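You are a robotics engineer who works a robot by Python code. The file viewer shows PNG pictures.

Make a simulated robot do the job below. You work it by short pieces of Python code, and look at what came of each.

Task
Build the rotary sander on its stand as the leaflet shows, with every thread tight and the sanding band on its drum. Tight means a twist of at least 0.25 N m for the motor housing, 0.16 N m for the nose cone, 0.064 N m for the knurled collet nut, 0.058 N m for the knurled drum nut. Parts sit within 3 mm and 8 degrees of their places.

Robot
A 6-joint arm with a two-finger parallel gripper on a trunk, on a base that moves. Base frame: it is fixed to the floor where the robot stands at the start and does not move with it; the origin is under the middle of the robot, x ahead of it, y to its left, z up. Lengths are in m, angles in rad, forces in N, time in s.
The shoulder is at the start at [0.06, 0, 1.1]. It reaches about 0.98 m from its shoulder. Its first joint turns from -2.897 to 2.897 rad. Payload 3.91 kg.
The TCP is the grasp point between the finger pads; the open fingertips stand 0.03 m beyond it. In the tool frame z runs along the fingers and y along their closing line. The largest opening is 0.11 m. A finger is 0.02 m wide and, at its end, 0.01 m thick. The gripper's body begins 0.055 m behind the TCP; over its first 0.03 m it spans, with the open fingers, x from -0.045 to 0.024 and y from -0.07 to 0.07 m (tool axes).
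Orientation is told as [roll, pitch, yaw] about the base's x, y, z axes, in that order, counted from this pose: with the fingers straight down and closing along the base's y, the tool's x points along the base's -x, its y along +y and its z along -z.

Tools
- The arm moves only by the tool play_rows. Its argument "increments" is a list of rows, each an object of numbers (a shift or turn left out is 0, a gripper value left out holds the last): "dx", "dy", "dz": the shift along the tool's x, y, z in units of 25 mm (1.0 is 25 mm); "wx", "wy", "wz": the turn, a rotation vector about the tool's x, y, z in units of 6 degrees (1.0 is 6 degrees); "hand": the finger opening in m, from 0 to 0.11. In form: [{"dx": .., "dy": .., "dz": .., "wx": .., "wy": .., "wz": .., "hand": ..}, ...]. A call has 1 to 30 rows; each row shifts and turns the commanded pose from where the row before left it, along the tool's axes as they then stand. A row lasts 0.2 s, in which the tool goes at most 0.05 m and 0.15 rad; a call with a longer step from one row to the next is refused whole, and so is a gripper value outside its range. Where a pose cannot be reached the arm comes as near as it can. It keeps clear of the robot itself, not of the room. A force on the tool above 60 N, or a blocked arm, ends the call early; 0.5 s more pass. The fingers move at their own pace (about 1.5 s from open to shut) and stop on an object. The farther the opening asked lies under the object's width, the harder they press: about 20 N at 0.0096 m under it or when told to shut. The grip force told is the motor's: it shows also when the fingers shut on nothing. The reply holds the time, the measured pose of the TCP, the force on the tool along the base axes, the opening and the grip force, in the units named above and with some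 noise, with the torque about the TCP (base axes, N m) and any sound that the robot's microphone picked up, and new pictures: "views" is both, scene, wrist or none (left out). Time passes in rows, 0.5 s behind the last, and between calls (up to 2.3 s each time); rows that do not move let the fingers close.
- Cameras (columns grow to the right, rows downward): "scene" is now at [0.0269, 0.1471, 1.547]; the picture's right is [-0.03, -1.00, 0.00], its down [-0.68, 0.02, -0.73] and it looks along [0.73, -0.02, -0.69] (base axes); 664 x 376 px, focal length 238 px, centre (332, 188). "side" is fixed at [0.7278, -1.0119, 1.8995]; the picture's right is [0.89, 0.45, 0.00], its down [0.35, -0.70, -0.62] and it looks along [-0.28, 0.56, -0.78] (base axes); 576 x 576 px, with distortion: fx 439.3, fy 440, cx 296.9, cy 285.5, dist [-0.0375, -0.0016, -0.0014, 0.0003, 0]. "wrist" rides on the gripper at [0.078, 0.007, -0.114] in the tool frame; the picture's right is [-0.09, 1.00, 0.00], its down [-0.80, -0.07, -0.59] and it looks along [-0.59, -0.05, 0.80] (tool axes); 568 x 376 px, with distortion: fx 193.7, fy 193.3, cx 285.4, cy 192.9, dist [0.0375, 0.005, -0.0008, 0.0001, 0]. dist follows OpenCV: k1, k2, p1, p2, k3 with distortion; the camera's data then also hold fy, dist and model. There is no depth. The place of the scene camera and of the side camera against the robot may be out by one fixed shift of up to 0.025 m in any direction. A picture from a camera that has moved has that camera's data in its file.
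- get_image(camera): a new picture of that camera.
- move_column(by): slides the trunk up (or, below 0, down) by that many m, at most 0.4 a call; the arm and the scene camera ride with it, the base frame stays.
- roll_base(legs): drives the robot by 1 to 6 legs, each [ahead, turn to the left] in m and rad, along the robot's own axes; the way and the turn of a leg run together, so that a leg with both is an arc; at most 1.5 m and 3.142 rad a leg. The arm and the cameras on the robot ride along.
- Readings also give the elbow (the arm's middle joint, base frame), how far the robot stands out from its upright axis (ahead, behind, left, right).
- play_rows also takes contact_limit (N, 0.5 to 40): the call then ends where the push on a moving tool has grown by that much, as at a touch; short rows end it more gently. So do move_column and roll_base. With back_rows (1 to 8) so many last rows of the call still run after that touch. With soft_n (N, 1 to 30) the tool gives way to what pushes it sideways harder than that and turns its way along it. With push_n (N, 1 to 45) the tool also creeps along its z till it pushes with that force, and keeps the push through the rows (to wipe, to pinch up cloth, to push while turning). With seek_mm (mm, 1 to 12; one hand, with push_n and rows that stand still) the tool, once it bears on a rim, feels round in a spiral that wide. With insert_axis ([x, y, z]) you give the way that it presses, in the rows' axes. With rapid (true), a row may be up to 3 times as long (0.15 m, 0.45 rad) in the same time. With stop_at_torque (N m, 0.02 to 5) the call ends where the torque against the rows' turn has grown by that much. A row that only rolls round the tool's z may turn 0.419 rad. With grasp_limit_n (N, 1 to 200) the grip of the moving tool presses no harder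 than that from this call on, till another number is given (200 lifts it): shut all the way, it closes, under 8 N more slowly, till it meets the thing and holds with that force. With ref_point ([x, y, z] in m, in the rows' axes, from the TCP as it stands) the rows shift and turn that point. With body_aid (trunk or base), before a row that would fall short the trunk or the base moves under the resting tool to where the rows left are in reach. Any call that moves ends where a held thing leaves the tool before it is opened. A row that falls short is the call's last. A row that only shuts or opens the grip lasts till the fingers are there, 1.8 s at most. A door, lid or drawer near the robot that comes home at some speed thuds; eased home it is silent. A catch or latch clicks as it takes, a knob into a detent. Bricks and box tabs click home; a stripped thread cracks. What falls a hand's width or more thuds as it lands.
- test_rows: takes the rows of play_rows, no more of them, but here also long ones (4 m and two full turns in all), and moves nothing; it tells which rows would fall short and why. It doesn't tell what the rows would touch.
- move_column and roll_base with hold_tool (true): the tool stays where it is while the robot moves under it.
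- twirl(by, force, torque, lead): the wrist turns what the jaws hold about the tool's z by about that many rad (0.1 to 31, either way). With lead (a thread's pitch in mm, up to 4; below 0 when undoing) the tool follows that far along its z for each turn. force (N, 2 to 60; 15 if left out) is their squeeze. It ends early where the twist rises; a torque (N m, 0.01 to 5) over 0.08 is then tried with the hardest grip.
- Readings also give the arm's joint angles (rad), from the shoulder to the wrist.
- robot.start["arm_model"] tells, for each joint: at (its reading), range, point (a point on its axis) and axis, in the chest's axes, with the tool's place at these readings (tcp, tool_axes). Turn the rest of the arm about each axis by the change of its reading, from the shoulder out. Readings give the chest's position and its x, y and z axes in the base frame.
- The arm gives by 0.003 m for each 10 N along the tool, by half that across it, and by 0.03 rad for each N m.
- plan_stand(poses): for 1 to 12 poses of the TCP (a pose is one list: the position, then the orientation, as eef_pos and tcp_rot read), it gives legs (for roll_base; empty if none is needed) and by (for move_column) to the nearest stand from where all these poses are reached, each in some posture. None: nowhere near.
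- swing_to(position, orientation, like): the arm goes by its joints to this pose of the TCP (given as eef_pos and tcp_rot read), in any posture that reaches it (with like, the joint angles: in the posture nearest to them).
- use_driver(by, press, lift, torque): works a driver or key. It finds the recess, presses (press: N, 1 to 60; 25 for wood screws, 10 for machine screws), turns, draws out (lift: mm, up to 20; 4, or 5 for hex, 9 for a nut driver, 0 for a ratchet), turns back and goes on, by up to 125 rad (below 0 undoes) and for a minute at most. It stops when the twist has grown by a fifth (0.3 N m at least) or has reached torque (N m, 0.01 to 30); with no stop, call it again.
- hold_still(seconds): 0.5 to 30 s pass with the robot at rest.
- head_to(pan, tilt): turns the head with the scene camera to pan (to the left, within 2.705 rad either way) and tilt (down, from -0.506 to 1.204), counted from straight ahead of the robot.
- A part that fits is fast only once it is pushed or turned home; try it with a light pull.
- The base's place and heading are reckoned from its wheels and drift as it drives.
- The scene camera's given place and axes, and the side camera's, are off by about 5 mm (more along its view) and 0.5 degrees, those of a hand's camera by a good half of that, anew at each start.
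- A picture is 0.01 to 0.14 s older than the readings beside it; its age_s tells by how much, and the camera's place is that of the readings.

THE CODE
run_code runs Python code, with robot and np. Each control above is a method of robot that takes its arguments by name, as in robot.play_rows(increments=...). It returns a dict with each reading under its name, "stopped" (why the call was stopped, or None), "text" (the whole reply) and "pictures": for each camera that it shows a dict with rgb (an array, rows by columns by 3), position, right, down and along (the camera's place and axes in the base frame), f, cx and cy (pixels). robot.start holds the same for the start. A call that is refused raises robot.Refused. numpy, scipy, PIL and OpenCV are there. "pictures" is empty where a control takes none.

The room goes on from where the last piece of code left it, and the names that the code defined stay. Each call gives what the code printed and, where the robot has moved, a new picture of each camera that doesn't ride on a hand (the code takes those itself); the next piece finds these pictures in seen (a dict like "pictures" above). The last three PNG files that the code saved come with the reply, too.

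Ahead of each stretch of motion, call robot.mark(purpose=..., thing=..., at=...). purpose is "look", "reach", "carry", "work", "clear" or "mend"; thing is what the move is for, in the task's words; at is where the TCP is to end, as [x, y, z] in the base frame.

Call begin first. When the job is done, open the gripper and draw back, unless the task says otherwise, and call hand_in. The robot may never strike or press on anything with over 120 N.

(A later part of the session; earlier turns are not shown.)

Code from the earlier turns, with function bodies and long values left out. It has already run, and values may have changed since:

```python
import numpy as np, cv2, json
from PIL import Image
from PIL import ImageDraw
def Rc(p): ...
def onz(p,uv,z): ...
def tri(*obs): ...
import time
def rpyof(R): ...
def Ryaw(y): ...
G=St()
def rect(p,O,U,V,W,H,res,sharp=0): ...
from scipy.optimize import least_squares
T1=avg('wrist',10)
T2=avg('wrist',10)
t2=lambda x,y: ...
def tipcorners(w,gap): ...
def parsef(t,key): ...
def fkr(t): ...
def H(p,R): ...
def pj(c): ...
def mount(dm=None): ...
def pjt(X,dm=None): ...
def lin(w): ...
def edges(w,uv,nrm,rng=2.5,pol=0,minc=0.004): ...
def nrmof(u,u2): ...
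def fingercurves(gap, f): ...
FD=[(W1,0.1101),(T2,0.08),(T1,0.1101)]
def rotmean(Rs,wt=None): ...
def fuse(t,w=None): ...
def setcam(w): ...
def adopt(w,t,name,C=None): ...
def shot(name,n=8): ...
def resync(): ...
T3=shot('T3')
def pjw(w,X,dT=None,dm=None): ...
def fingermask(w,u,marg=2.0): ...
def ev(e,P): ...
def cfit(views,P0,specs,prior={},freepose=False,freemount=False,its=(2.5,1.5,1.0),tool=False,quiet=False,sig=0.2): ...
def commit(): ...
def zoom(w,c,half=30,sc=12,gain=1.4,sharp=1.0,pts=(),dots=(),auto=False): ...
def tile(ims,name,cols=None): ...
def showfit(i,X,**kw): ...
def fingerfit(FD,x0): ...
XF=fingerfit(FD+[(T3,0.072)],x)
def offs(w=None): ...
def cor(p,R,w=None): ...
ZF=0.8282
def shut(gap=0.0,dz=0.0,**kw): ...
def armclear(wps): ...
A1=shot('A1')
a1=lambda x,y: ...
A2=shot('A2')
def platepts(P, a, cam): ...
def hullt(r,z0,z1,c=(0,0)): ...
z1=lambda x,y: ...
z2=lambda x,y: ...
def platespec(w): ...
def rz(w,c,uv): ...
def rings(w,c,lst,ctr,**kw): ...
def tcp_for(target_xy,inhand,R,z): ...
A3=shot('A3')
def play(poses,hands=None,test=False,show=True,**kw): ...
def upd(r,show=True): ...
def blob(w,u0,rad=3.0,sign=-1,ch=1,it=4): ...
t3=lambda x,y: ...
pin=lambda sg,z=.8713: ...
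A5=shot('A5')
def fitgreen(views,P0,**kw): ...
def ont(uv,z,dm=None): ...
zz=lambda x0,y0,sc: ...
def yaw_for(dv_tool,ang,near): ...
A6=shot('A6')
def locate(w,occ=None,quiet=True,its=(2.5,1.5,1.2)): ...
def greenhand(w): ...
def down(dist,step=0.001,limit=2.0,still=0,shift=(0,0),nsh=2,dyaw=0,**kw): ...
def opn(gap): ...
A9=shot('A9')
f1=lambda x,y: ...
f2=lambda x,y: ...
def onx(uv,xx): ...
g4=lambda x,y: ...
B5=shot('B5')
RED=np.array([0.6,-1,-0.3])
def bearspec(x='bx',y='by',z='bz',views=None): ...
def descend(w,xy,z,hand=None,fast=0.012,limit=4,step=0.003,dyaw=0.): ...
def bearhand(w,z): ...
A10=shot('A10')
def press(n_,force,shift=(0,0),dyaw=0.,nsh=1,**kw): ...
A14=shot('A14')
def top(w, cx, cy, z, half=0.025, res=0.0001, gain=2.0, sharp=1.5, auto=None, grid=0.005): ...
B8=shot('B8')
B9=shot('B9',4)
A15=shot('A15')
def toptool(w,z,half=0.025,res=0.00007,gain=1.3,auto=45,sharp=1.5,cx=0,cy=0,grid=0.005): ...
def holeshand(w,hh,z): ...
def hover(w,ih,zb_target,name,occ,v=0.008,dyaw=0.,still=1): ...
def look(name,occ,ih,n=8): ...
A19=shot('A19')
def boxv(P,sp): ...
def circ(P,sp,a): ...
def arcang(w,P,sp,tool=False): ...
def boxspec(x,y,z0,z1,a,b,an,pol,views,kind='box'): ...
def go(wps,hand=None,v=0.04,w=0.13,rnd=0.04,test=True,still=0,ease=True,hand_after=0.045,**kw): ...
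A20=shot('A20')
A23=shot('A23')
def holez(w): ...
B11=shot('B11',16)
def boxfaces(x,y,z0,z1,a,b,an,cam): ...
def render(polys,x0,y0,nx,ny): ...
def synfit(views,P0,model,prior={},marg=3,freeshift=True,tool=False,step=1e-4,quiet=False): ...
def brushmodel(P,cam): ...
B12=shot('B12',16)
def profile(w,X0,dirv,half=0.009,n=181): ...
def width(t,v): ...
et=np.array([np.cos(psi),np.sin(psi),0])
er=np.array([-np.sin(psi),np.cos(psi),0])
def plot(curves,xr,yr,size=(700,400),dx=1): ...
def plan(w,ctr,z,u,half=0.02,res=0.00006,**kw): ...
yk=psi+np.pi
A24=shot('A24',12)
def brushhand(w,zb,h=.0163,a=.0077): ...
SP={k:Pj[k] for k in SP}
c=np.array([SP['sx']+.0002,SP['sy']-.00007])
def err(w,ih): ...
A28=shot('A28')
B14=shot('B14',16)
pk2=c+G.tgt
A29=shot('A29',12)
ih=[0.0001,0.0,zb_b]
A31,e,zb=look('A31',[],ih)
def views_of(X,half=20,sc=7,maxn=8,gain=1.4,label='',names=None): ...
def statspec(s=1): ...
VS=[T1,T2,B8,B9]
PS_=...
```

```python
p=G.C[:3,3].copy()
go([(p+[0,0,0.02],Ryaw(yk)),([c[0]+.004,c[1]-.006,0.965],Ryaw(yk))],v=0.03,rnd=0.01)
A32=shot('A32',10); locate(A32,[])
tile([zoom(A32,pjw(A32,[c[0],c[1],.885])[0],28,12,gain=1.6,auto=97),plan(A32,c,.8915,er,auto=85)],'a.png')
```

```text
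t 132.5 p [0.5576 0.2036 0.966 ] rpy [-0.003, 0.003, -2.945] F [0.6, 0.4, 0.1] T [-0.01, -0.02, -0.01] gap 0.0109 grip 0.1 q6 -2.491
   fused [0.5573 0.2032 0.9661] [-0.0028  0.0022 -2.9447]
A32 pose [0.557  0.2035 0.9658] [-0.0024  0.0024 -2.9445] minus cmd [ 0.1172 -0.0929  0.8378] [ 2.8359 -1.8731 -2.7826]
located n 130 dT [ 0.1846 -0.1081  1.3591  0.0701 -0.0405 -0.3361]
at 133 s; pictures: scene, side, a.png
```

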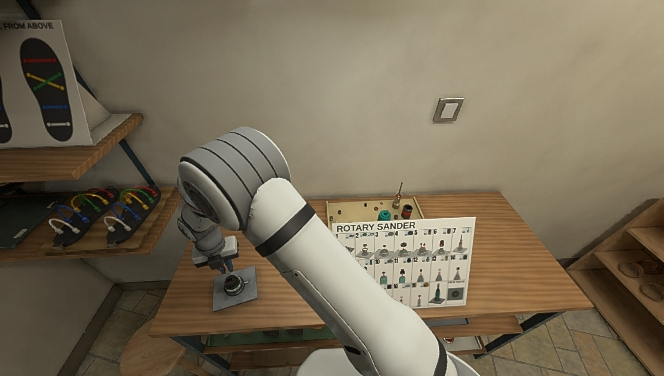

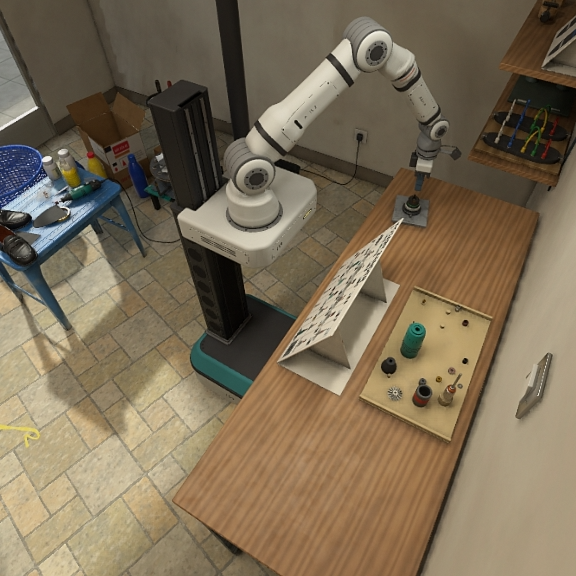

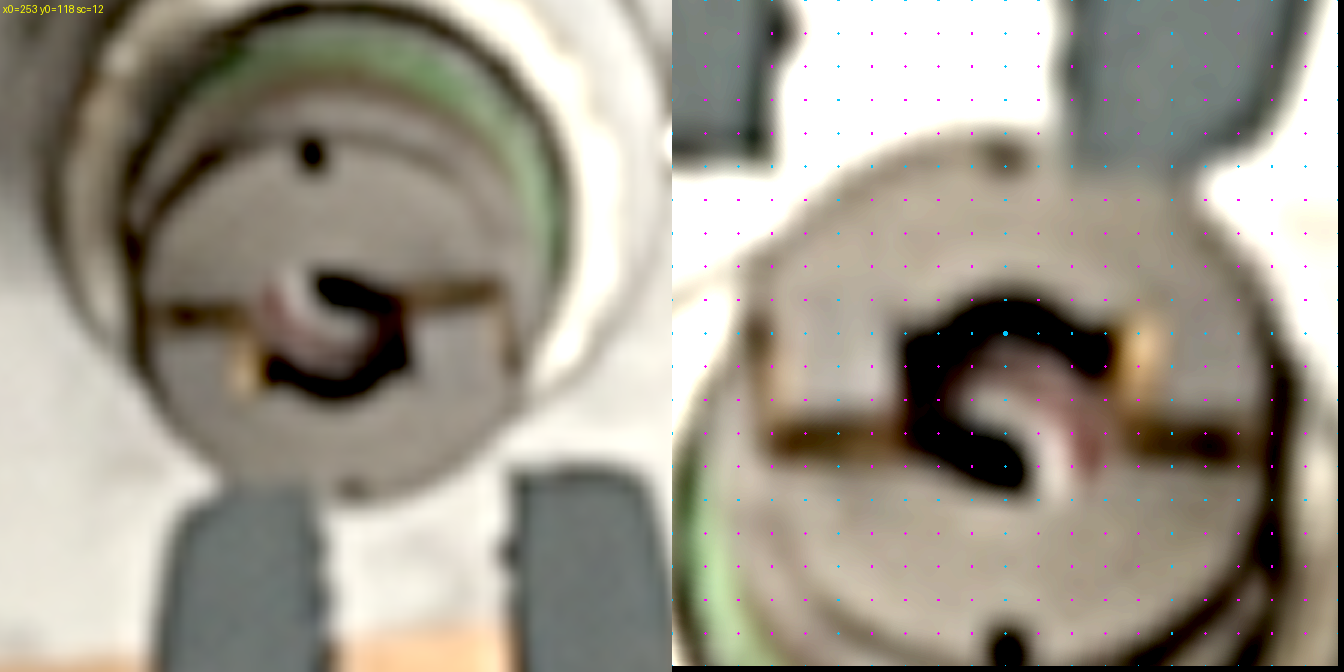

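```python
ys=0.4
robot.mark(purpose='reach',thing='field (stator)',at=[.7918,-.4657,0.89])
wps=[([0.72,0.0,1.005],Ryaw(2.35)),([0.765,-0.40,1.005],Ryaw(0.7)),([0.785,-0.4657,0.975],Ryaw(ys)),([0.791,-0.4657,0.932],Ryaw(ys))]
armclear(wps)
go(wps,hand=0.056,rnd=0.04,v=0.045,w=0.145,still=1)
B16=shot('B16',8)
PS2=cfit([B16],dict(PS_,zt=.8855,ri=.0137),statspec()[:3]+[('x','y','zt','ri',[(-80,80)],1)],prior=dict(zb=0,z1=2e-4,z2=2e-4,r=1e-4),its=(2.5,1.5,1.2))
tile([showfit(0,[.7918,-.4657,.865],half=(70,50),sc=7)],'a.png')
```

```text
arm axis clear 0.159 camera/body clear 0.088
t 137.7 p [ 0.7907 -0.4674  0.9344] rpy [0.006, 0.0, 0.398] F [-0.9, 0.4, -0.7] T [0.01, -0.02, -0.03] gap 0.0565 grip 0.1 q6 -0.782
   fused [ 0.7916 -0.4671  0.9339] [0.0065 0.0004 0.3988]
B16 pose [ 0.7915 -0.4672  0.9338] [0.0067 0.0002 0.3984] minus cmd [ 0.5054 -1.4954  1.7997] [ 6.1281  2.819  -1.5678]
fit n 119 mad px 0.156 x=791.43(0.12) y=-466.59(0.07) z1=852.39(0.18) z2=868.53(0.17) zt=883.19(0.53) r=19.37(0.09) ri=13.93(0.12)
at 138 s; pictures: scene, side, a.png
```

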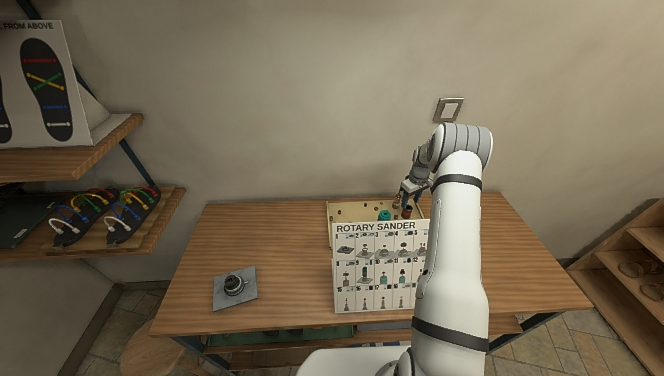

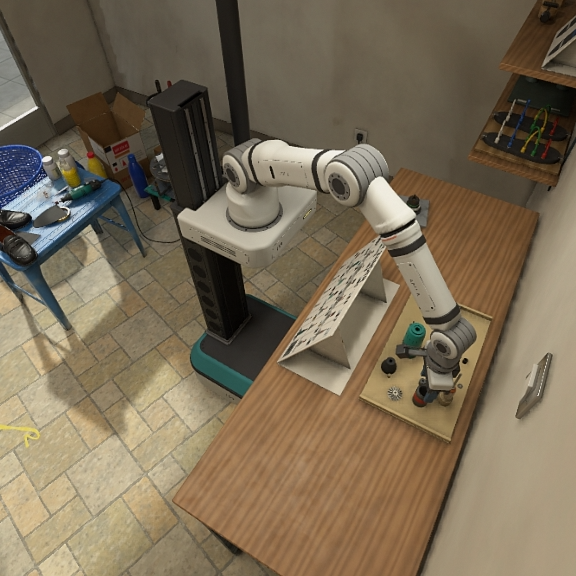

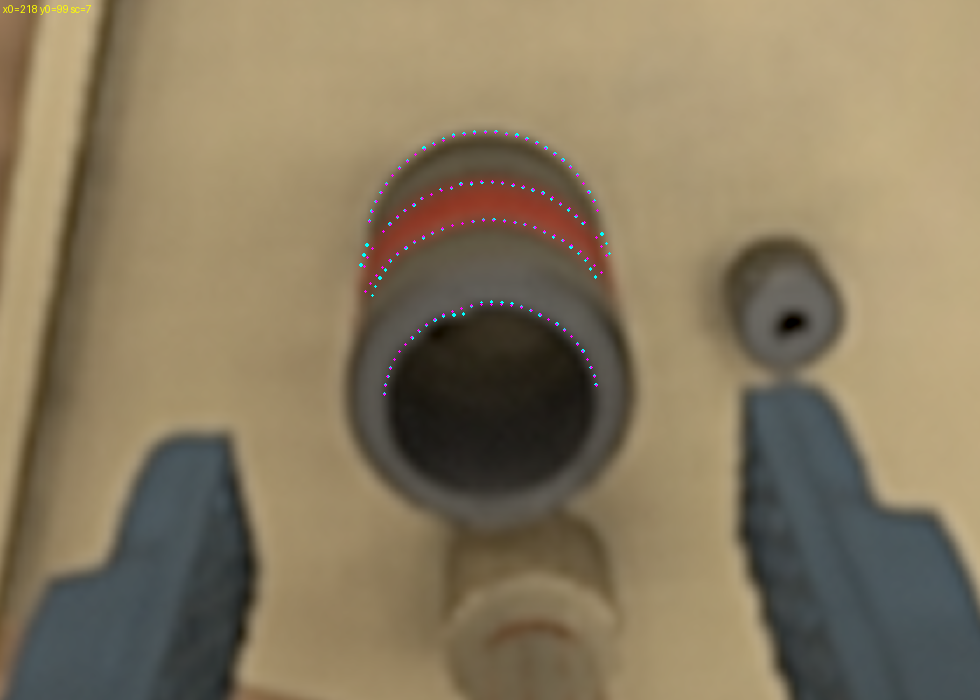

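```python
r=descend(B16,(PS2['x'],PS2['y']),0.889,hand=0.05,step=0.005)
assert not r['stopped']
shut()
B17=shot('B17',8); zs=B17['T'][0][2]
def stathand(w,zb,tilt=False):
    P0=dict(x=0,y=0,zb=zb,r=.01936,tx=0,ty=0)
    sp=[('x','y','zb','r',[(-70,70)],0),('x+tx*.0242','y+ty*.0242','zb-.0242','r',[(-65,65)],-RED),('x+tx*.0403','y+ty*.0403','zb-.0403','r',[(-65,65)],RED)]
    return cfit([w],P0,sp,prior=dict(zb=4e-4,r=1e-4,tx=.004,ty=.004),tool=True,its=(2.5,1.5,1.2))
Ph=stathand(B17,zs-ZF); zb_s=zs-ZF
robot.mark(purpose='carry',thing='field (stator)',at=[c[0],c[1],0.941])
p=G.C[:3,3].copy()
wps=[(p+[0,0,0.06],Ryaw(ys)),([0.785,-0.45,1.035],Ryaw(ys)),([0.775,-0.2,1.04],Ryaw(ys)),([0.72,0.02,1.02],Ryaw(ys)),([c[0],c[1],1.01],Ryaw(ys)),([c[0],c[1],0.968],Ryaw(ys))]
armclear(wps)
go(wps,rnd=0.04,v=0.045,still=1)
oc=[hullt(.0195,0.0,zb_s)]
A33=shot('A33',8); locate(A33,oc); Ph=stathand(A33,zb_s)
tile([showfit(0,[0,0,.04],half=(60,50),sc=8,auto=97)],'a.png')
```

```text
t 139.9 p [ 0.7898 -0.4661  0.8883] rpy [0.008, 0.001, 0.398] F [0.3, -0.9, -0.1] T [0.01, -0.02, 0.02] gap 0.0503 grip 0.1 q6 -0.78
   fused [ 0.7908 -0.4659  0.8881] [0.0077 0.0014 0.3981]
t 140.6 p [ 0.7907 -0.4659  0.8873] rpy [0.0, 0.001, 0.4] F [-0.04, -0.35, 0.33] T [0.04, -0.01, -0.01] gap 0.0379 grip 20.2 q6 -0.773
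   fused [ 0.7912 -0.4657  0.8877] [-0.0002  0.0008  0.3989]
B17 pose [ 0.791  -0.4654  0.8876] [0.0001 0.0009 0.3986] minus cmd [ 0.0767 -0.2629  0.386 ] [-0.2516  0.8942 -1.3626]
fit n 110 mad px 0.105 x=-0.79(0.18) y=-0.00(0.07) zb=59.46(0.38) r=19.32(0.09) tx=-1.06(2.08) ty=0.64(2.62)
arm axis clear 0.173 camera/body clear 0.101
t 145.6 p [0.5521 0.2083 0.9692] rpy [-0.002, 0.001, 0.398] F [0.5, 1.2, -2.0] T [-0.01, 0.03, 0.04] gap 0.0378 grip 19.8 q6 0.461
   fused [0.5529 0.2087 0.9693] [-0.0006  0.0017  0.3985]
A33 pose [0.5527 0.2088 0.9693] [-0.0001  0.0017  0.3985] minus cmd [-0.121  -0.8156  1.2903] [-0.7808  1.5472 -1.4646]
located n 122 dT [ 0.9146 -0.3066  0.6912 -0.482  -0.9053 -1.0156]
fit n 97 mad px 0.147 x=-0.85(0.19) y=0.13(0.09) zb=59.39(0.38) r=19.36(0.09) tx=-0.15(2.41) ty=-2.60(2.80)
at 146 s; pictures: scene, side, a.png
```

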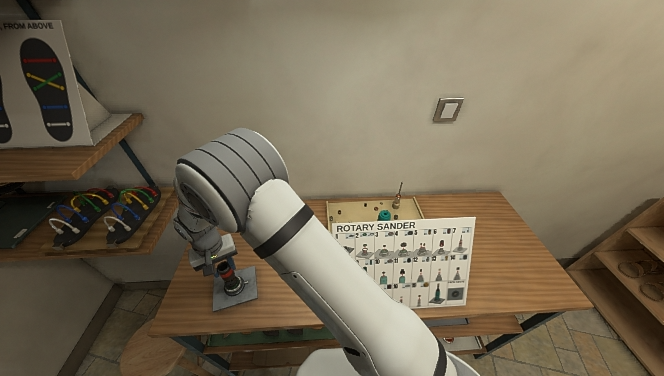

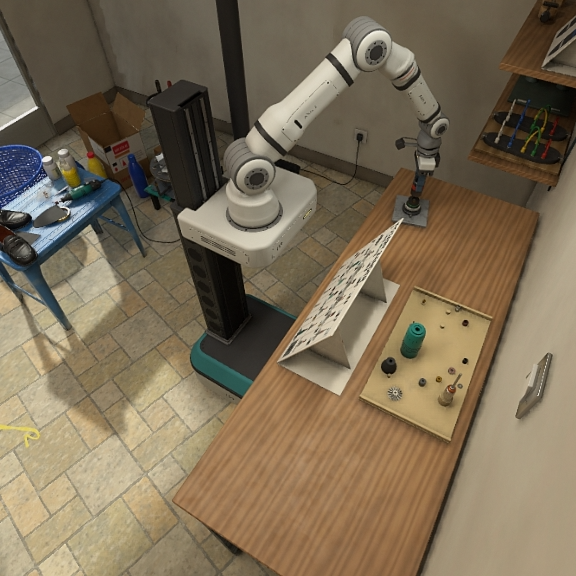

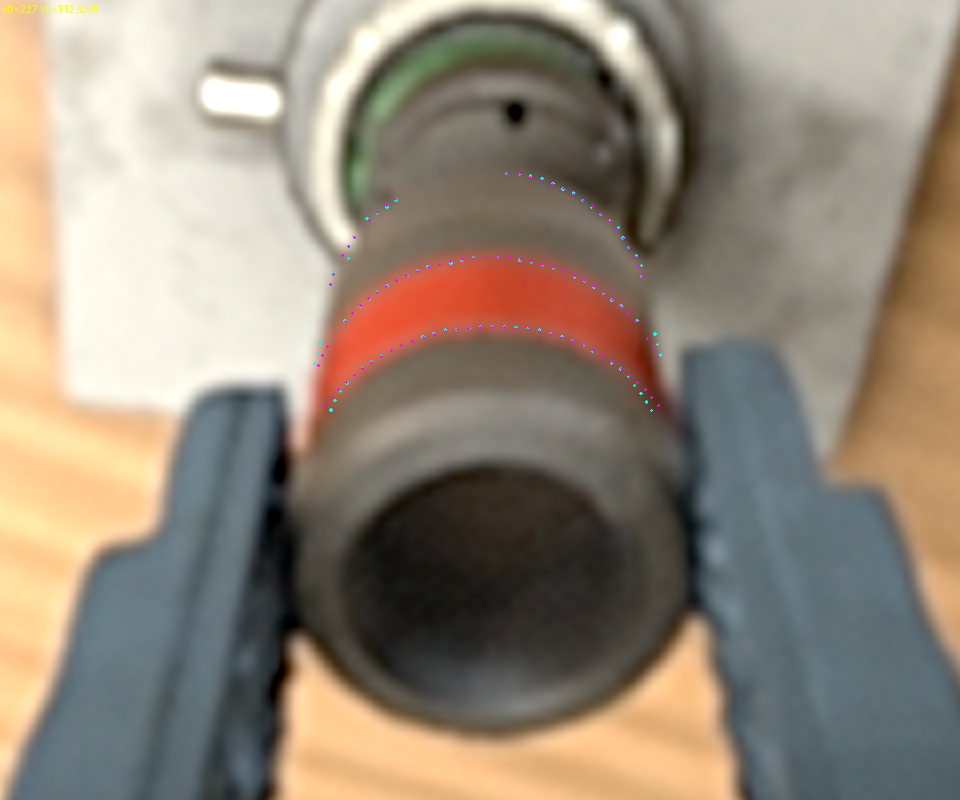

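```python
import inspect
def cfit(views,P0,specs,prior={},freepose=False,freemount=False,its=(2.5,1.5,1.0),tool=False,quiet=False,sig=0.2):
    names=[k for k in P0 if prior.get(k,1)!=0]; n=len(names); nv=len(views)
    x=np.r_[[P0[k] for k in names],np.zeros(6*nv if freepose else 0),G.dm if freemount else []]
    def un(x):
        P=dict(P0);P.update(zip(names,x[:n])); dT=x[n:n+6*nv].reshape(-1,6) if freepose else [None]*nv; return P,dT,(x[-6:] if freemount else None)
    pr=lambda w,X,d,dm:(pjt(X,dm) if tool else pjw(w,X,d,dm))
    eb=lambda P,sp:(P.get('eb',0)*1e3 if isinstance(sp[4],str) and sp[4]=='plate' else 0)
    for rng in its:
        P,dT,dm=un(x); ob=[]
        for i,w in enumerate(views):
            for sp in specs:
                if len(sp)>6 and sp[6] is not None and not any(w is v for v in sp[6]): continue
                a=arcang(w,P,sp,tool)
                if len(a)==0: continue
                u=pr(w,circ(P,sp,a),dT[i],dm); nr=nrmof(u,pr(w,circ(P,sp,a+1e-3),dT[i],dm))
                nr*=np.sign(((u-pr(w,np.array([ev(e,P) for e in sp[:3]]),dT[i],dm))*nr).sum(1))[:,None]
                e,ok,b=edges(w,u,nr,rng,sp[5]); ok&=fingermask(w,e)
                if ok.any(): ob.append((i,sp,a[ok],e[ok],nr[ok]))
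        raw=lambda P,dT,dm:np.concatenate([((pr(views[i],circ(P,sp,a),dT[i],dm)-e)*nr).sum(1)+eb(P,sp) for i,sp,a,e,nr in ob])
        def res(x):
            P,dT,dm=un(x); o=raw(P,dT,dm)/sig
            o=np.sign(o)*np.sqrt(2*np.log1p(o*o/2))*0.6
            pri=[(P[k]-P0[k])/prior.get(k,0.01) for k in names]
            if freepose: pri+=list((np.array(dT)/np.array([4.5e-4]*3+[1.2e-3]*3)).ravel())
            if freemount: pri+=list(G.dmL@(dm-G.dm0))
            return np.r_[o,pri]
        s_=least_squares(res,x,x_scale=1e-3,max_nfev=15); x=s_.x
    P,dT,dm=un(x); sd=np.sqrt(np.diag(np.linalg.pinv(s_.jac.T@s_.jac))); rr=raw(P,dT,dm)
    if not quiet:
        print('fit n',len(rr),'mad px',round(1.48*np.median(np.abs(rr)),3),' '.join(f'{k}={P[k]*1e3:.2f}({sd[j]*1e3:.2f})' for j,k in enumerate(names)))
        if freepose and nv<=6: print('dT',np.array(dT)*1e3)
        if freemount: print('dm',dm*1e3,sd[-6:]*1e3)
    G.fit=dict(P=P,dT=dT,dm=dm,ob=ob,views=views,tool=tool,specs=specs)
    return P
XF=fingerfit(FD+[(T3,0.072),(B11,B11['gap']),(B14,B14['gap']),(B12,B12['gap']),(B5,B5['gap'])],XF)
SV2=[A1,A2,A3,A5,A6,A9,A10,A14,A15,A19,A20,A23,A24,A28,A29,A31,A32,A33]
t0=time.time()
Pj=cfit(SV2,dict(SP,eb=0.),[platespec(w) for w in SV2],prior=dict(psi=.1,pt=0,eb=.001),freepose=True,freemount=True,its=(1.5,))
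print(time.time()-t0); print(np.c_[np.array(G.fit['dT'])*1e3,[w['T0'][0][2] for w in SV2],[rpyof(w['T0'][1])[2] for w in SV2]])
```

```text
finger fit [ 0.2952 -1.426   3.4588 -0.7567 -3.0028  4.8089  0.4683 -0.3601 -0.0227] [0.308  0.1486 0.3773 0.7133 2.4594 0.8092 0.026  0.0478 0.3009]
fit n 2194 mad px 0.198 sx=552.48(0.11) sy=209.55(0.12) pz=831.19(0.46) pa=58.41(0.20) pb=68.46(0.22) psi=198.46(0.83) eb=0.54(0.15)
dm [ 0.341  -1.4753  3.5471 -1.1166 -3.5893  4.7414] [0.1407 0.1292 0.3351 0.5891 1.0524 0.7635]
3.856520175933838
[[ 0.446   0.4604 -0.1874  0.3572 -0.9095 -0.3021  0.9653 -0.0006]
 [ 0.4135  0.2956  0.2901  0.2773 -0.2611 -0.4644  0.9344 -0.0028]
 [ 0.2995  0.4892 -0.6287  0.4735 -0.6866 -0.3455  0.8988 -0.0023]
 [ 0.8318 -0.4982 -0.4174 -0.2833 -0.7926 -1.1659  0.881   0.0074]
 [-0.7124 -0.1738 -0.4193 -0.3954  0.553   0.6311  0.9263  1.4036]
 [ 0.234   0.2031 -0.0706 -0.138  -0.2522  0.9576  0.8952  1.4174]
 [-0.362   0.1446 -0.3946  0.0199  0.6697 -0.5902  0.9134  0.2026]
 [-0.0611  0.1408 -0.2069  0.1419  0.3175 -0.5954  0.8976  0.2041]
 [ 0.0985  0.0223 -0.1108 -0.3528 -0.1266  0.4362  0.9204  1.4638]
 [-0.5827  0.143  -0.3866 -0.4724  0.2817  0.7125  0.9002  1.4615]
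 [-0.2744 -0.0979  0.0841 -0.3556  0.0657  0.3224  0.9252  1.4622]
 [-0.8129 -0.1852 -0.6159 -0.5446  0.5646  0.733   0.9054  1.4621]
 [-0.4916 -0.2286  0.7165 -0.3743  0.619  -0.2759  0.9365 -2.9447]
 [ 0.1223 -0.0084 -0.0013 -0.0506  0.0143  0.3905  0.9146 -2.9458]
 [ 0.0637 -0.2613  0.6986 -0.003  -0.0108  0.0345  0.9405 -2.9448]
 [ 0.0607  0.2716 -0.0399  0.0729  0.1779 -0.0588  0.9158 -2.9444]
 [ 0.2152 -0.3295  1.1894 -0.2242 -0.0583 -0.3694  0.9658 -2.9445]
 [ 0.5165 -0.3834  0.4999 -0.4687 -0.3598 -0.3511  0.9693  0.3985]]
at 146 s; pictures: none, as the robot has not moved
```

```python
XF=fingerfit(FD+[(T3,0.072)],XF)
ih=[-0.00085-0.0004,0.0,zb_s]
A34,e,zb=hover(A33,ih,0.8945,'A34',oc)
r=down(0.019,0.001,3,shift=-e*0.8,nsh=1)
A35,e,zb=look('A35',oc,ih)
tile([rings(w,c,[(.0193,.8797)],.89,half=(40,40),sc=9,gain=1.6,auto=97) for w in(A34,A35)],'a.png')
```

```text
finger fit [ 0.9928 -1.8398  2.2586 -2.5761 -3.2064  2.8347  0.8846 -0.2671 -0.0181] [0.3468 0.2195 0.454  0.9736 2.4651 1.0674 0.0952 0.0542 0.3001]
t 146.6 p [0.5521 0.2109 0.9533] rpy [-0.002, 0.001, 0.4] F [0.3, -0.4, -1.6] T [0.01, 0.03, 0.01] gap 0.0378 grip 19.9 q6 0.464
   fused [0.5525 0.2098 0.9532] [-0.0007  0.0019  0.3981]
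A34 pose [0.5524 0.2099 0.9532] [-0.0004  0.0017  0.3983] minus cmd [ 1.4895 -0.4276  1.3054] [-1.0056  1.4386 -1.7181]
located n 118 dT [-0.23   -0.7703  0.2885 -0.773   0.1908 -0.9378]
err [ 0.4073 -0.1065] 0.8941111073671203
t 150.4 p [0.551  0.2101 0.9409] rpy [-0.002, 0.001, 0.398] F [0.3, 0.3, -1.6] T [-0.01, 0.03, 0.01] gap 0.0378 grip 19.9 q6 0.464
   >> stopped in row 16: the force on the tool changed by as much as was asked; the commanded pose now lies on the row's line, as far along as the tool got
   fused [0.5517 0.2101 0.9402] [-0.001   0.0024  0.3985]
A35 pose [0.5515 0.2105 0.9404] [-0.0009  0.0023  0.3987] minus cmd [0.914  0.0376 1.443 ] [-1.7095  1.7382 -1.3035]
located n 110 dT [ 0.3156 -0.2051 -0.2212 -0.1489  0.0529 -0.9107]
err [0.0417 1.0049] bottom z 0.8808
at 150 s; pictures: scene, side, a.png
```

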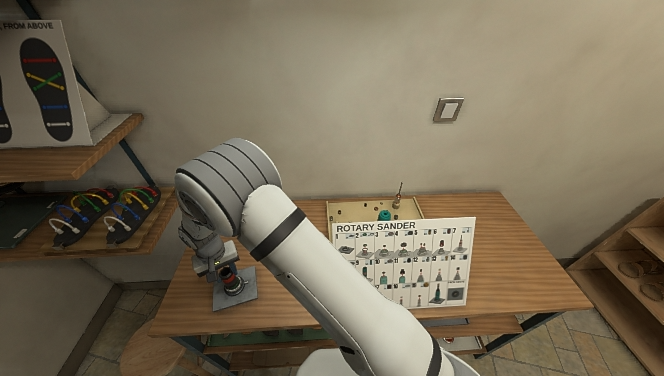

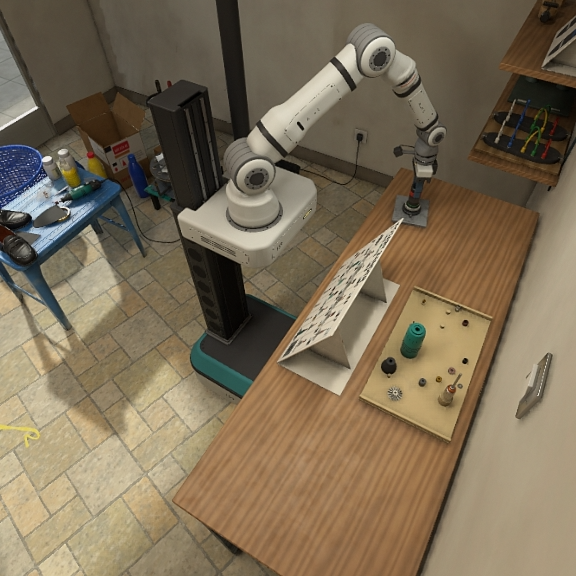

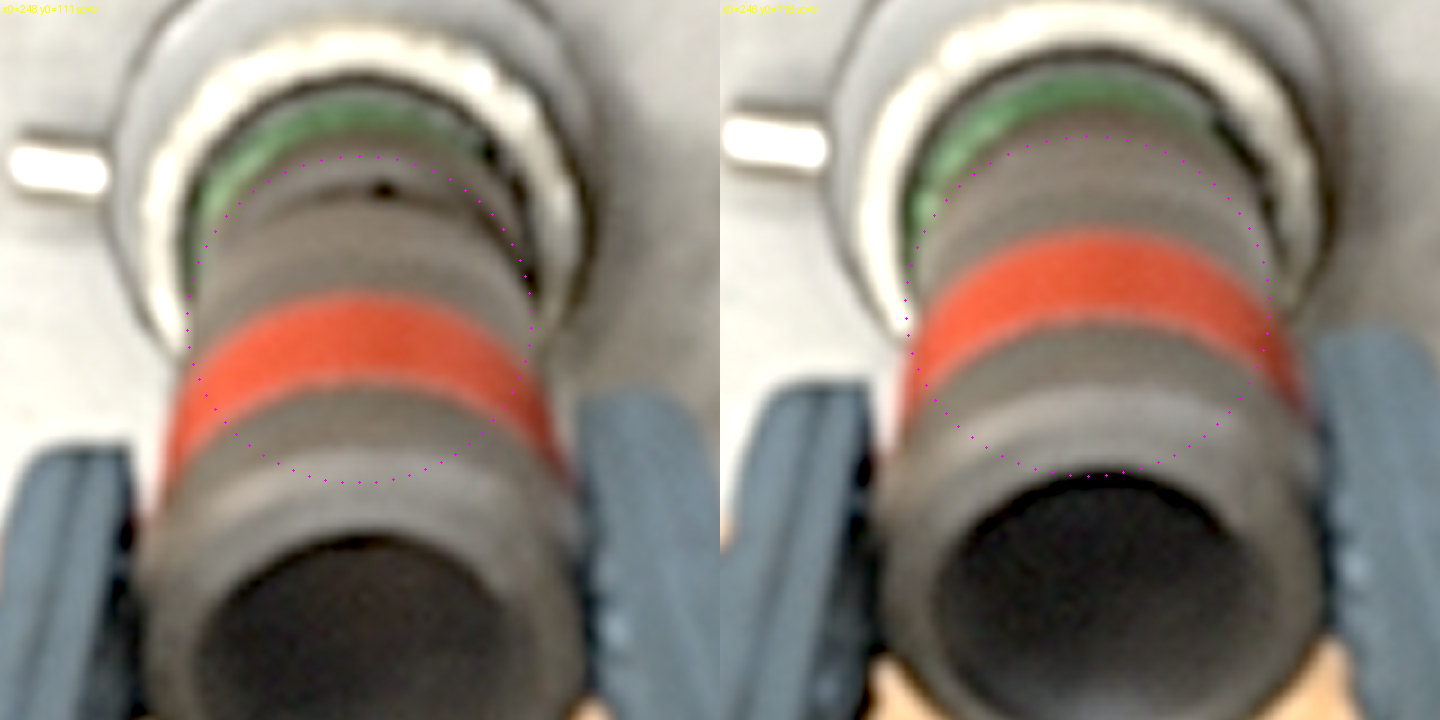

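```python
robot.mark(purpose='clear',thing='field (stator)',at=[c[0],c[1],1.0])
p=G.C[:3,3]+[0,-0.0007,0]; R=G.C[:3,:3].copy()
play([(p,R),(p,R),(p,R)],[None,None,0.047])
A36=shot('A36',8); locate(A36,oc)
Pq=cfit([A36],dict(x=c[0],y=c[1],z1=.8808+.0242,z2=.8808+.0403,r=.01936),[('x','y','z1','r',[(-65,65)],-RED),('x','y','z2','r',[(-65,65)],RED)],prior=dict(z1=0,z2=0,r=0))
def side(w,X,half=(0.03,0.085),res=0.0002,gain=1.3,zc=None,sharp=1.2):
    X=np.array(X,float); d_=X[:2]-w['position'][:2]; d_/=np.linalg.norm(d_); u=np.array([d_[1],-d_[0],0])
    a=rect(w,X-u*half[0]+[0,0,half[1]],u,np.array([0,0,-1.]),2*half[0],2*half[1],res,sharp).astype(float)
    im=Image.fromarray((255*np.clip(a/np.percentile(a,99),0,1)**(1/gain)).astype(np.uint8)); dr=ImageDraw.Draw(im)
    for z in np.arange(np.ceil((X[2]-half[1])*100)/100,X[2]+half[1],.01):
        y=(X[2]+half[1]-z)/res; dr.line([0,y,8,y],fill='yellow'); dr.text((10,y-5),f'{z:.2f}',fill='yellow'); dr.ellipse([half[0]/res-1,y-1,half[0]/res+1,y+1],fill=(255,0,255))
    return im
tile([side(w,[.8488,-.4402,.905]) for w in(T1,T2,T3,B8,B16)],'a.png')
```

```text
t 151.4 p [0.5504 0.2101 0.9404] rpy [-0.002, 0.001, 0.4] F [0.31, -0.07, -0.29] T [0.0, -0.02, 0.03] gap 0.0465 grip 0.2 q6 0.464
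   fused [0.5511 0.2097 0.9402] [-0.0007  0.0017  0.3993]
A36 pose [0.5507 0.2097 0.9401] [-0.0001  0.002   0.3991] minus cmd [ 0.0873 -0.0153  1.1357] [-0.8733  1.824  -0.8627]
located n 111 dT [ 0.4131 -0.256   0.1053 -0.2005  0.2002 -0.662 ]
fit n 72 mad px 0.144 x=552.63(0.05) y=209.29(0.08)
at 151 s; pictures: scene, side, a.png
```

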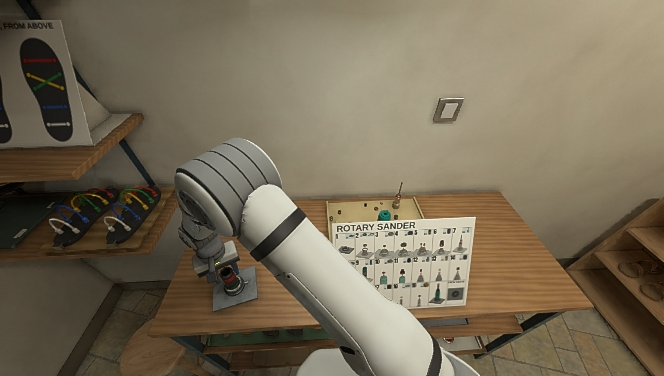

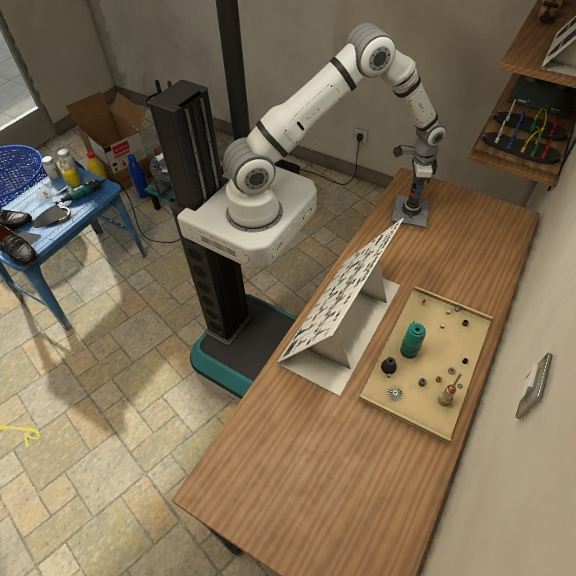

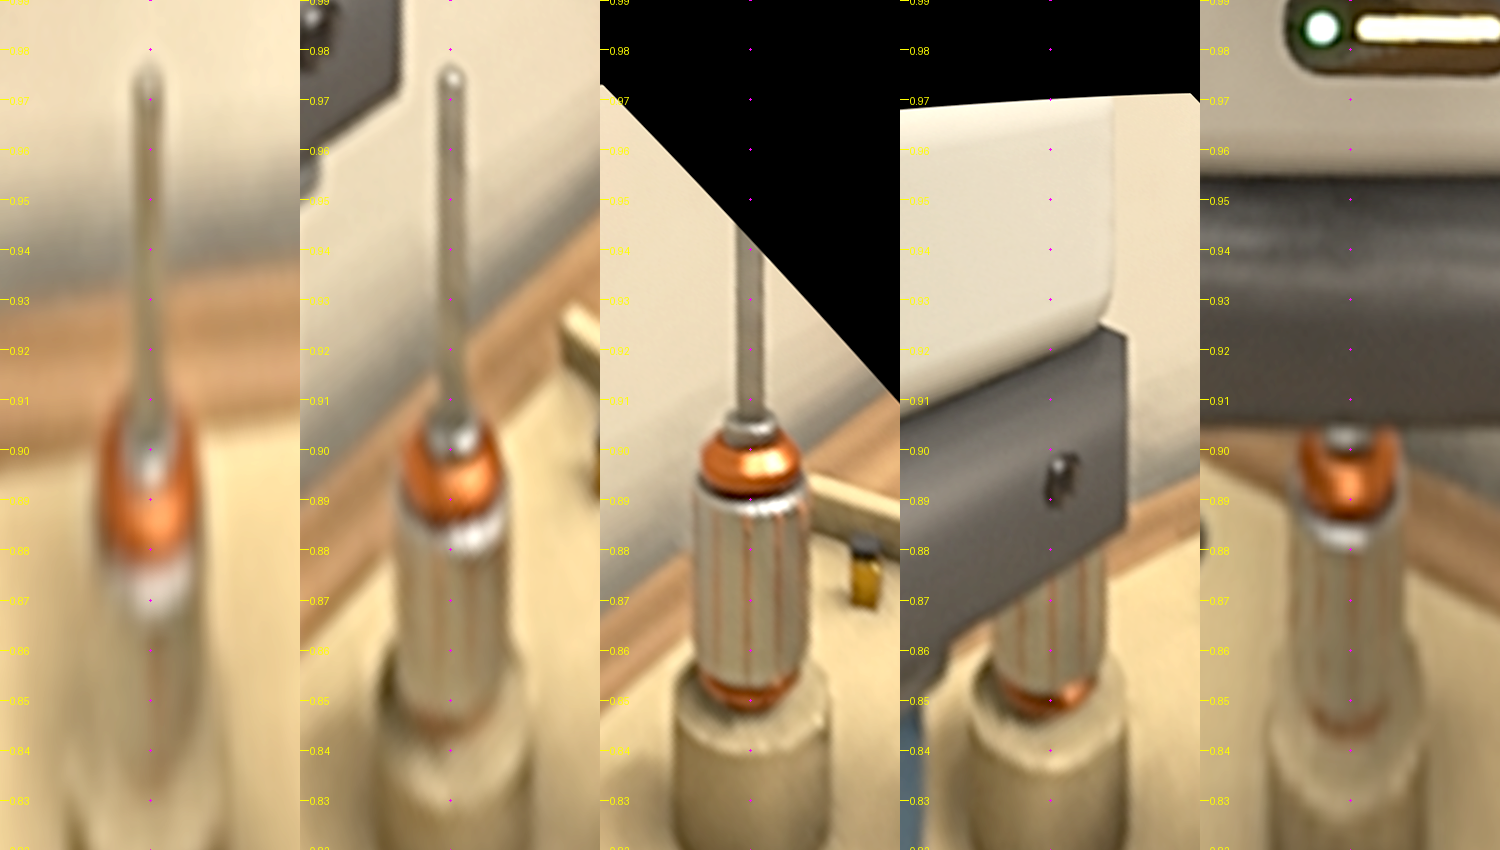

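```python
robot.mark(purpose='reach',thing='armature',at=[.8488,-.4402,0.962])
p=G.C[:3,3].copy()
wps=[(p+[0,0,0.075],Ryaw(ys)),([0.73,0.0,1.04],Ryaw(ys)),([0.815,-0.36,1.04],Ryaw(ys)),([0.848,-0.4402,1.035],Ryaw(ys)),([0.848,-0.4402,1.012],Ryaw(ys))]
armclear(wps)
go(wps,hand=0.022,rnd=0.04,v=0.045,still=1,hand_after=0.1)
B18=shot('B18',10)
def cylspec(x,y,z0,z1,r,pol,x1=None,y1=None): return (x,y,f'({z0}+{z1})/2',r,'cyl',pol,None,(x,y,z0,x1 or x,y1 or y,z1,r))
_circ3=circ; _arc3=arcang
G.cam=None
def circ(P,sp,a):
    if isinstance(sp[4],str) and sp[4]=='cyl':
        x0,y0,z0,x1,y1,z1,r_=[ev(e,P) for e in sp[7]]; i=np.floor(a/10).astype(int); az=(i//2)*1e-3; sg=1-2*(i%2); t=(a-10*i)[:,None]; al=(t*0+0)
        A=np.array([x0,y0,z0]);B=np.array([x1,y1,z1]); an=az+sg*1.5
        return A*(1-t)+B*t+r_*np.c_[np.cos(an),np.sin(an),0*an]
    return _circ3(P,sp,a)
def arcang(w,P,sp,tool=False):
    if isinstance(sp[4],str) and sp[4]=='cyl':
        x0,y0,z0,x1,y1,z1,r_=[ev(e,P) for e in sp[7]]; cam=mount()[0] if tool else w['position']; dd=np.hypot(cam[0]-x0,cam[1]-y0); az=np.arctan2(cam[1]-y0,cam[0]-x0); tg=np.arccos(min(r_/dd,1))
        u=(pjt if tool else (lambda X:pjw(w,X)))(np.array([[x0,y0,z0],[x1,y1,z1]])); n=max(3,int(np.linalg.norm(u[0]-u[1])/1.2)); t=np.linspace(.02,.98,n)
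        k=lambda an:int(round((an%(2*np.pi))*1e3))
        return np.r_[10*(2*k(az+tg-1.5))+t,10*(2*k(az-tg+1.5)+1)+t]
    return _arc3(w,P,sp,tool)
tile([zoom(B18,(288,140),(40,45),9,gain=1.3),side(B18,[.8488,-.4402,.905],res=.00021)],'a.png')
```

```text
arm axis clear 0.19 camera/body clear 0.109
t 156.1 p [ 0.8489 -0.4401  1.0136] rpy [0.002, 0.001, 0.4] F [0.2, 0.3, 0.0] T [-0.01, -0.03, -0.02] gap 0.0218 grip 0.1 q6 -0.712
   fused [ 0.8487 -0.4401  1.0135] [0.0024 0.0017 0.3993]
B18 pose [ 0.8483 -0.4401  1.0136] [0.0026 0.0021 0.3992] minus cmd [0.3261 0.1277 1.5853] [ 1.5714  2.8958 -0.7941]
at 156 s; pictures: scene, side, a.png
```

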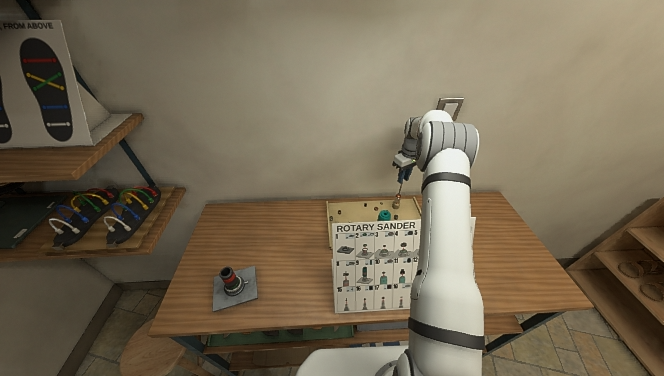

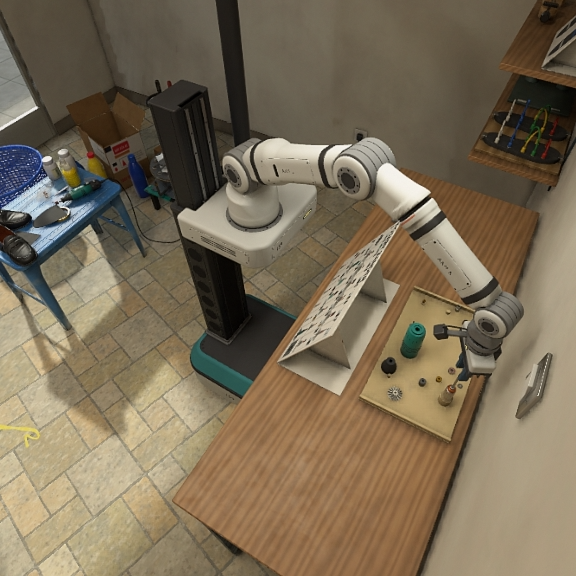

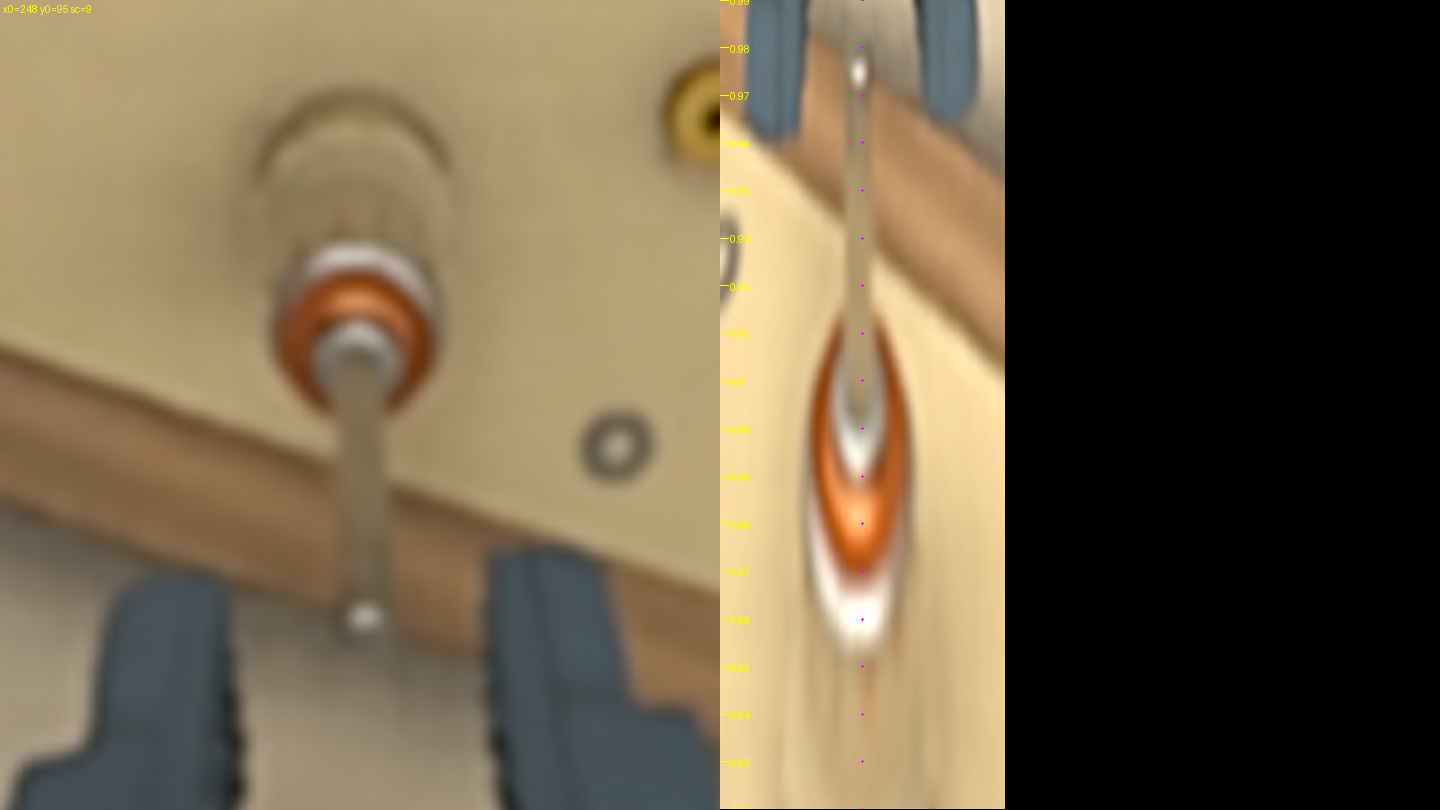

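```python
def cen(w,u0,rad=2.2,sign=1,ch=2):
    L=lin(w)[...,ch]*sign; u=np.array(u0,float)
    for it in range(5):
        x0,y0=int(round(u[0])),int(round(u[1])); h=int(rad+2); yy,xx=np.mgrid[y0-h:y0+h+1,x0-h:x0+h+1]; v=L[yy,xx]; rr=np.hypot(xx-u[0],yy-u[1]); wt=np.clip(rad+.5-rr,0,1)
        ring_=v[(rr>rad-.5)&(rr<rad+.7)]; v=np.clip(v-np.percentile(ring_,70),0,None)*wt
        if v.sum()<=0: break
        u=np.array([(v*xx).sum(),(v*yy).sum()])/v.sum()
    return u
tipg=np.array([.8488,-.4402,.9748])
ut={n:cen(G.shots[n],pjw(G.shots[n],tipg)[0]) for n in('T2','B18','T1')}
TIP,e_=tri(*[(G.shots[n],u) for n,u in ut.items()]); print(TIP,e_)
COP=np.array([0.5,-0.3,-0.6])
aspec=lambda x,y,zc,zw:[(x,y,zc,'rc',[(-125,125)],COP),(x,y,zw,'rw',[(-110,110)],-COP)]
PAr=cfit([B18,T2,T3,T1],dict(x=.849,y=-.4405,zc=.9025,rc=.0056,zw=.897,rw=.0103),aspec('x','y','zc','zw'),its=(2,1.5,1.2),freepose=True)
tile([showfit(i,[.849,-.4405,.9],half=22,sc=8) for i in range(4)],'a.png')
```

```text
[ 0.8487 -0.4399  0.9774] [0.0021, 0.0013, 0.0033]
fit n 91 mad px 0.253 x=848.39(0.50) y=-439.66(0.34) zc=904.15(0.93) rc=5.18(0.11) zw=898.97(0.91) rw=10.52(0.11)
dT [[-0.6316 -0.3979 -0.271  -0.3161  0.51    0.0017]
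 [ 0.0909  0.1376  0.0108  0.0952 -0.0682  0.1649]
 [ 0.     -0.     -0.     -0.      0.     -0.    ]
 [ 0.5421  0.2585  0.253   0.2808 -0.7837  0.2269]]
at 156 s; pictures: a.png
```

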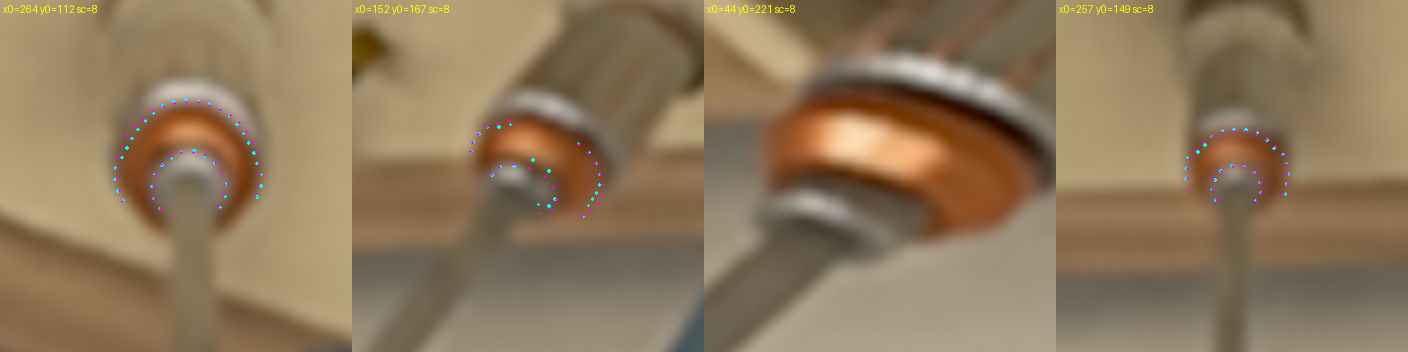

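```python
TIP,e_=tri((T2,ut['T2']),(B18,ut['B18'])); print(TIP,e_)
P1=cfit([B18],dict(PAr,zc=.903,zw=.898),aspec('x','y','zc','zw'),prior=dict(zc=0,zw=0),its=(2,1.2))
tp=onz(B18,ut['B18'],0.9748); print(tp)
r=descend(B18,((P1['x']+tp[0])/2,(P1['y']+tp[1])/2),0.962,hand=0.016,step=0.005)
assert not r['stopped']
shut()
B19=shot('B19',10); za=B19['T'][0][2]
def armhand(w,za):
    P=cfit([w],dict(x=0,y=0,zc=za-.903,rc=P1['rc'],zw=za-.898,rw=P1['rw']),aspec('x','y','zc','zw'),prior=dict(zc=0,zw=0,rc=1e-4,rw=1e-4),tool=True,its=(2,1.2))
    u=cen(w,pjt([0,0,za-.9748])[0],2.6); print('tip',ont(u,za-.9748)*1e3); return P
Ph=armhand(B19,za); ims=[showfit(0,[0,0,.03],half=(25,45),sc=9)]
print('tool z axis',B19['T'][1][:,2])
tile(ims,'a.png')
```

```text
[ 0.8476 -0.4396  0.976 ] [0.0003, 0.0003]
fit n 39 mad px 0.234 x=849.69(0.15) y=-438.96(0.11) rc=5.32(0.12) rw=10.59(0.13)
[ 0.8486 -0.4392  0.9748]
t 158.8 p [ 0.8494 -0.4407  0.9597] rpy [0.002, 0.003, 0.4] F [0.2, -0.5, 0.9] T [0.01, -0.04, 0.0] gap 0.0158 grip 0.0 q6 -0.712
   fused [ 0.8495 -0.4405  0.9603] [0.0024 0.0024 0.3993]
t 159.5 p [ 0.8481 -0.4396  0.9603] rpy [0.004, 0.003, 0.401] F [0.08, 0.09, 0.03] T [0.01, 0.07, -0.01] gap 0.0058 grip 19.4 q6 -0.712
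   fused [ 0.849  -0.4402  0.9609] [0.0036 0.0029 0.3997]
B19 pose [ 0.8492 -0.4401  0.9606] [0.0041 0.0032 0.3999] minus cmd [ 0.4111 -0.9029  0.2239] [ 2.494   4.5417 -0.1508]
fit n 38 mad px 0.381 x=-0.99(0.14) y=-0.08(0.10) rc=5.32(0.08) rw=10.60(0.08)
tip [  0.7663   0.1798 -14.1614]
tool z axis [-0.0045  0.0025 -1.    ]
at 160 s; pictures: scene, side, a.png
```

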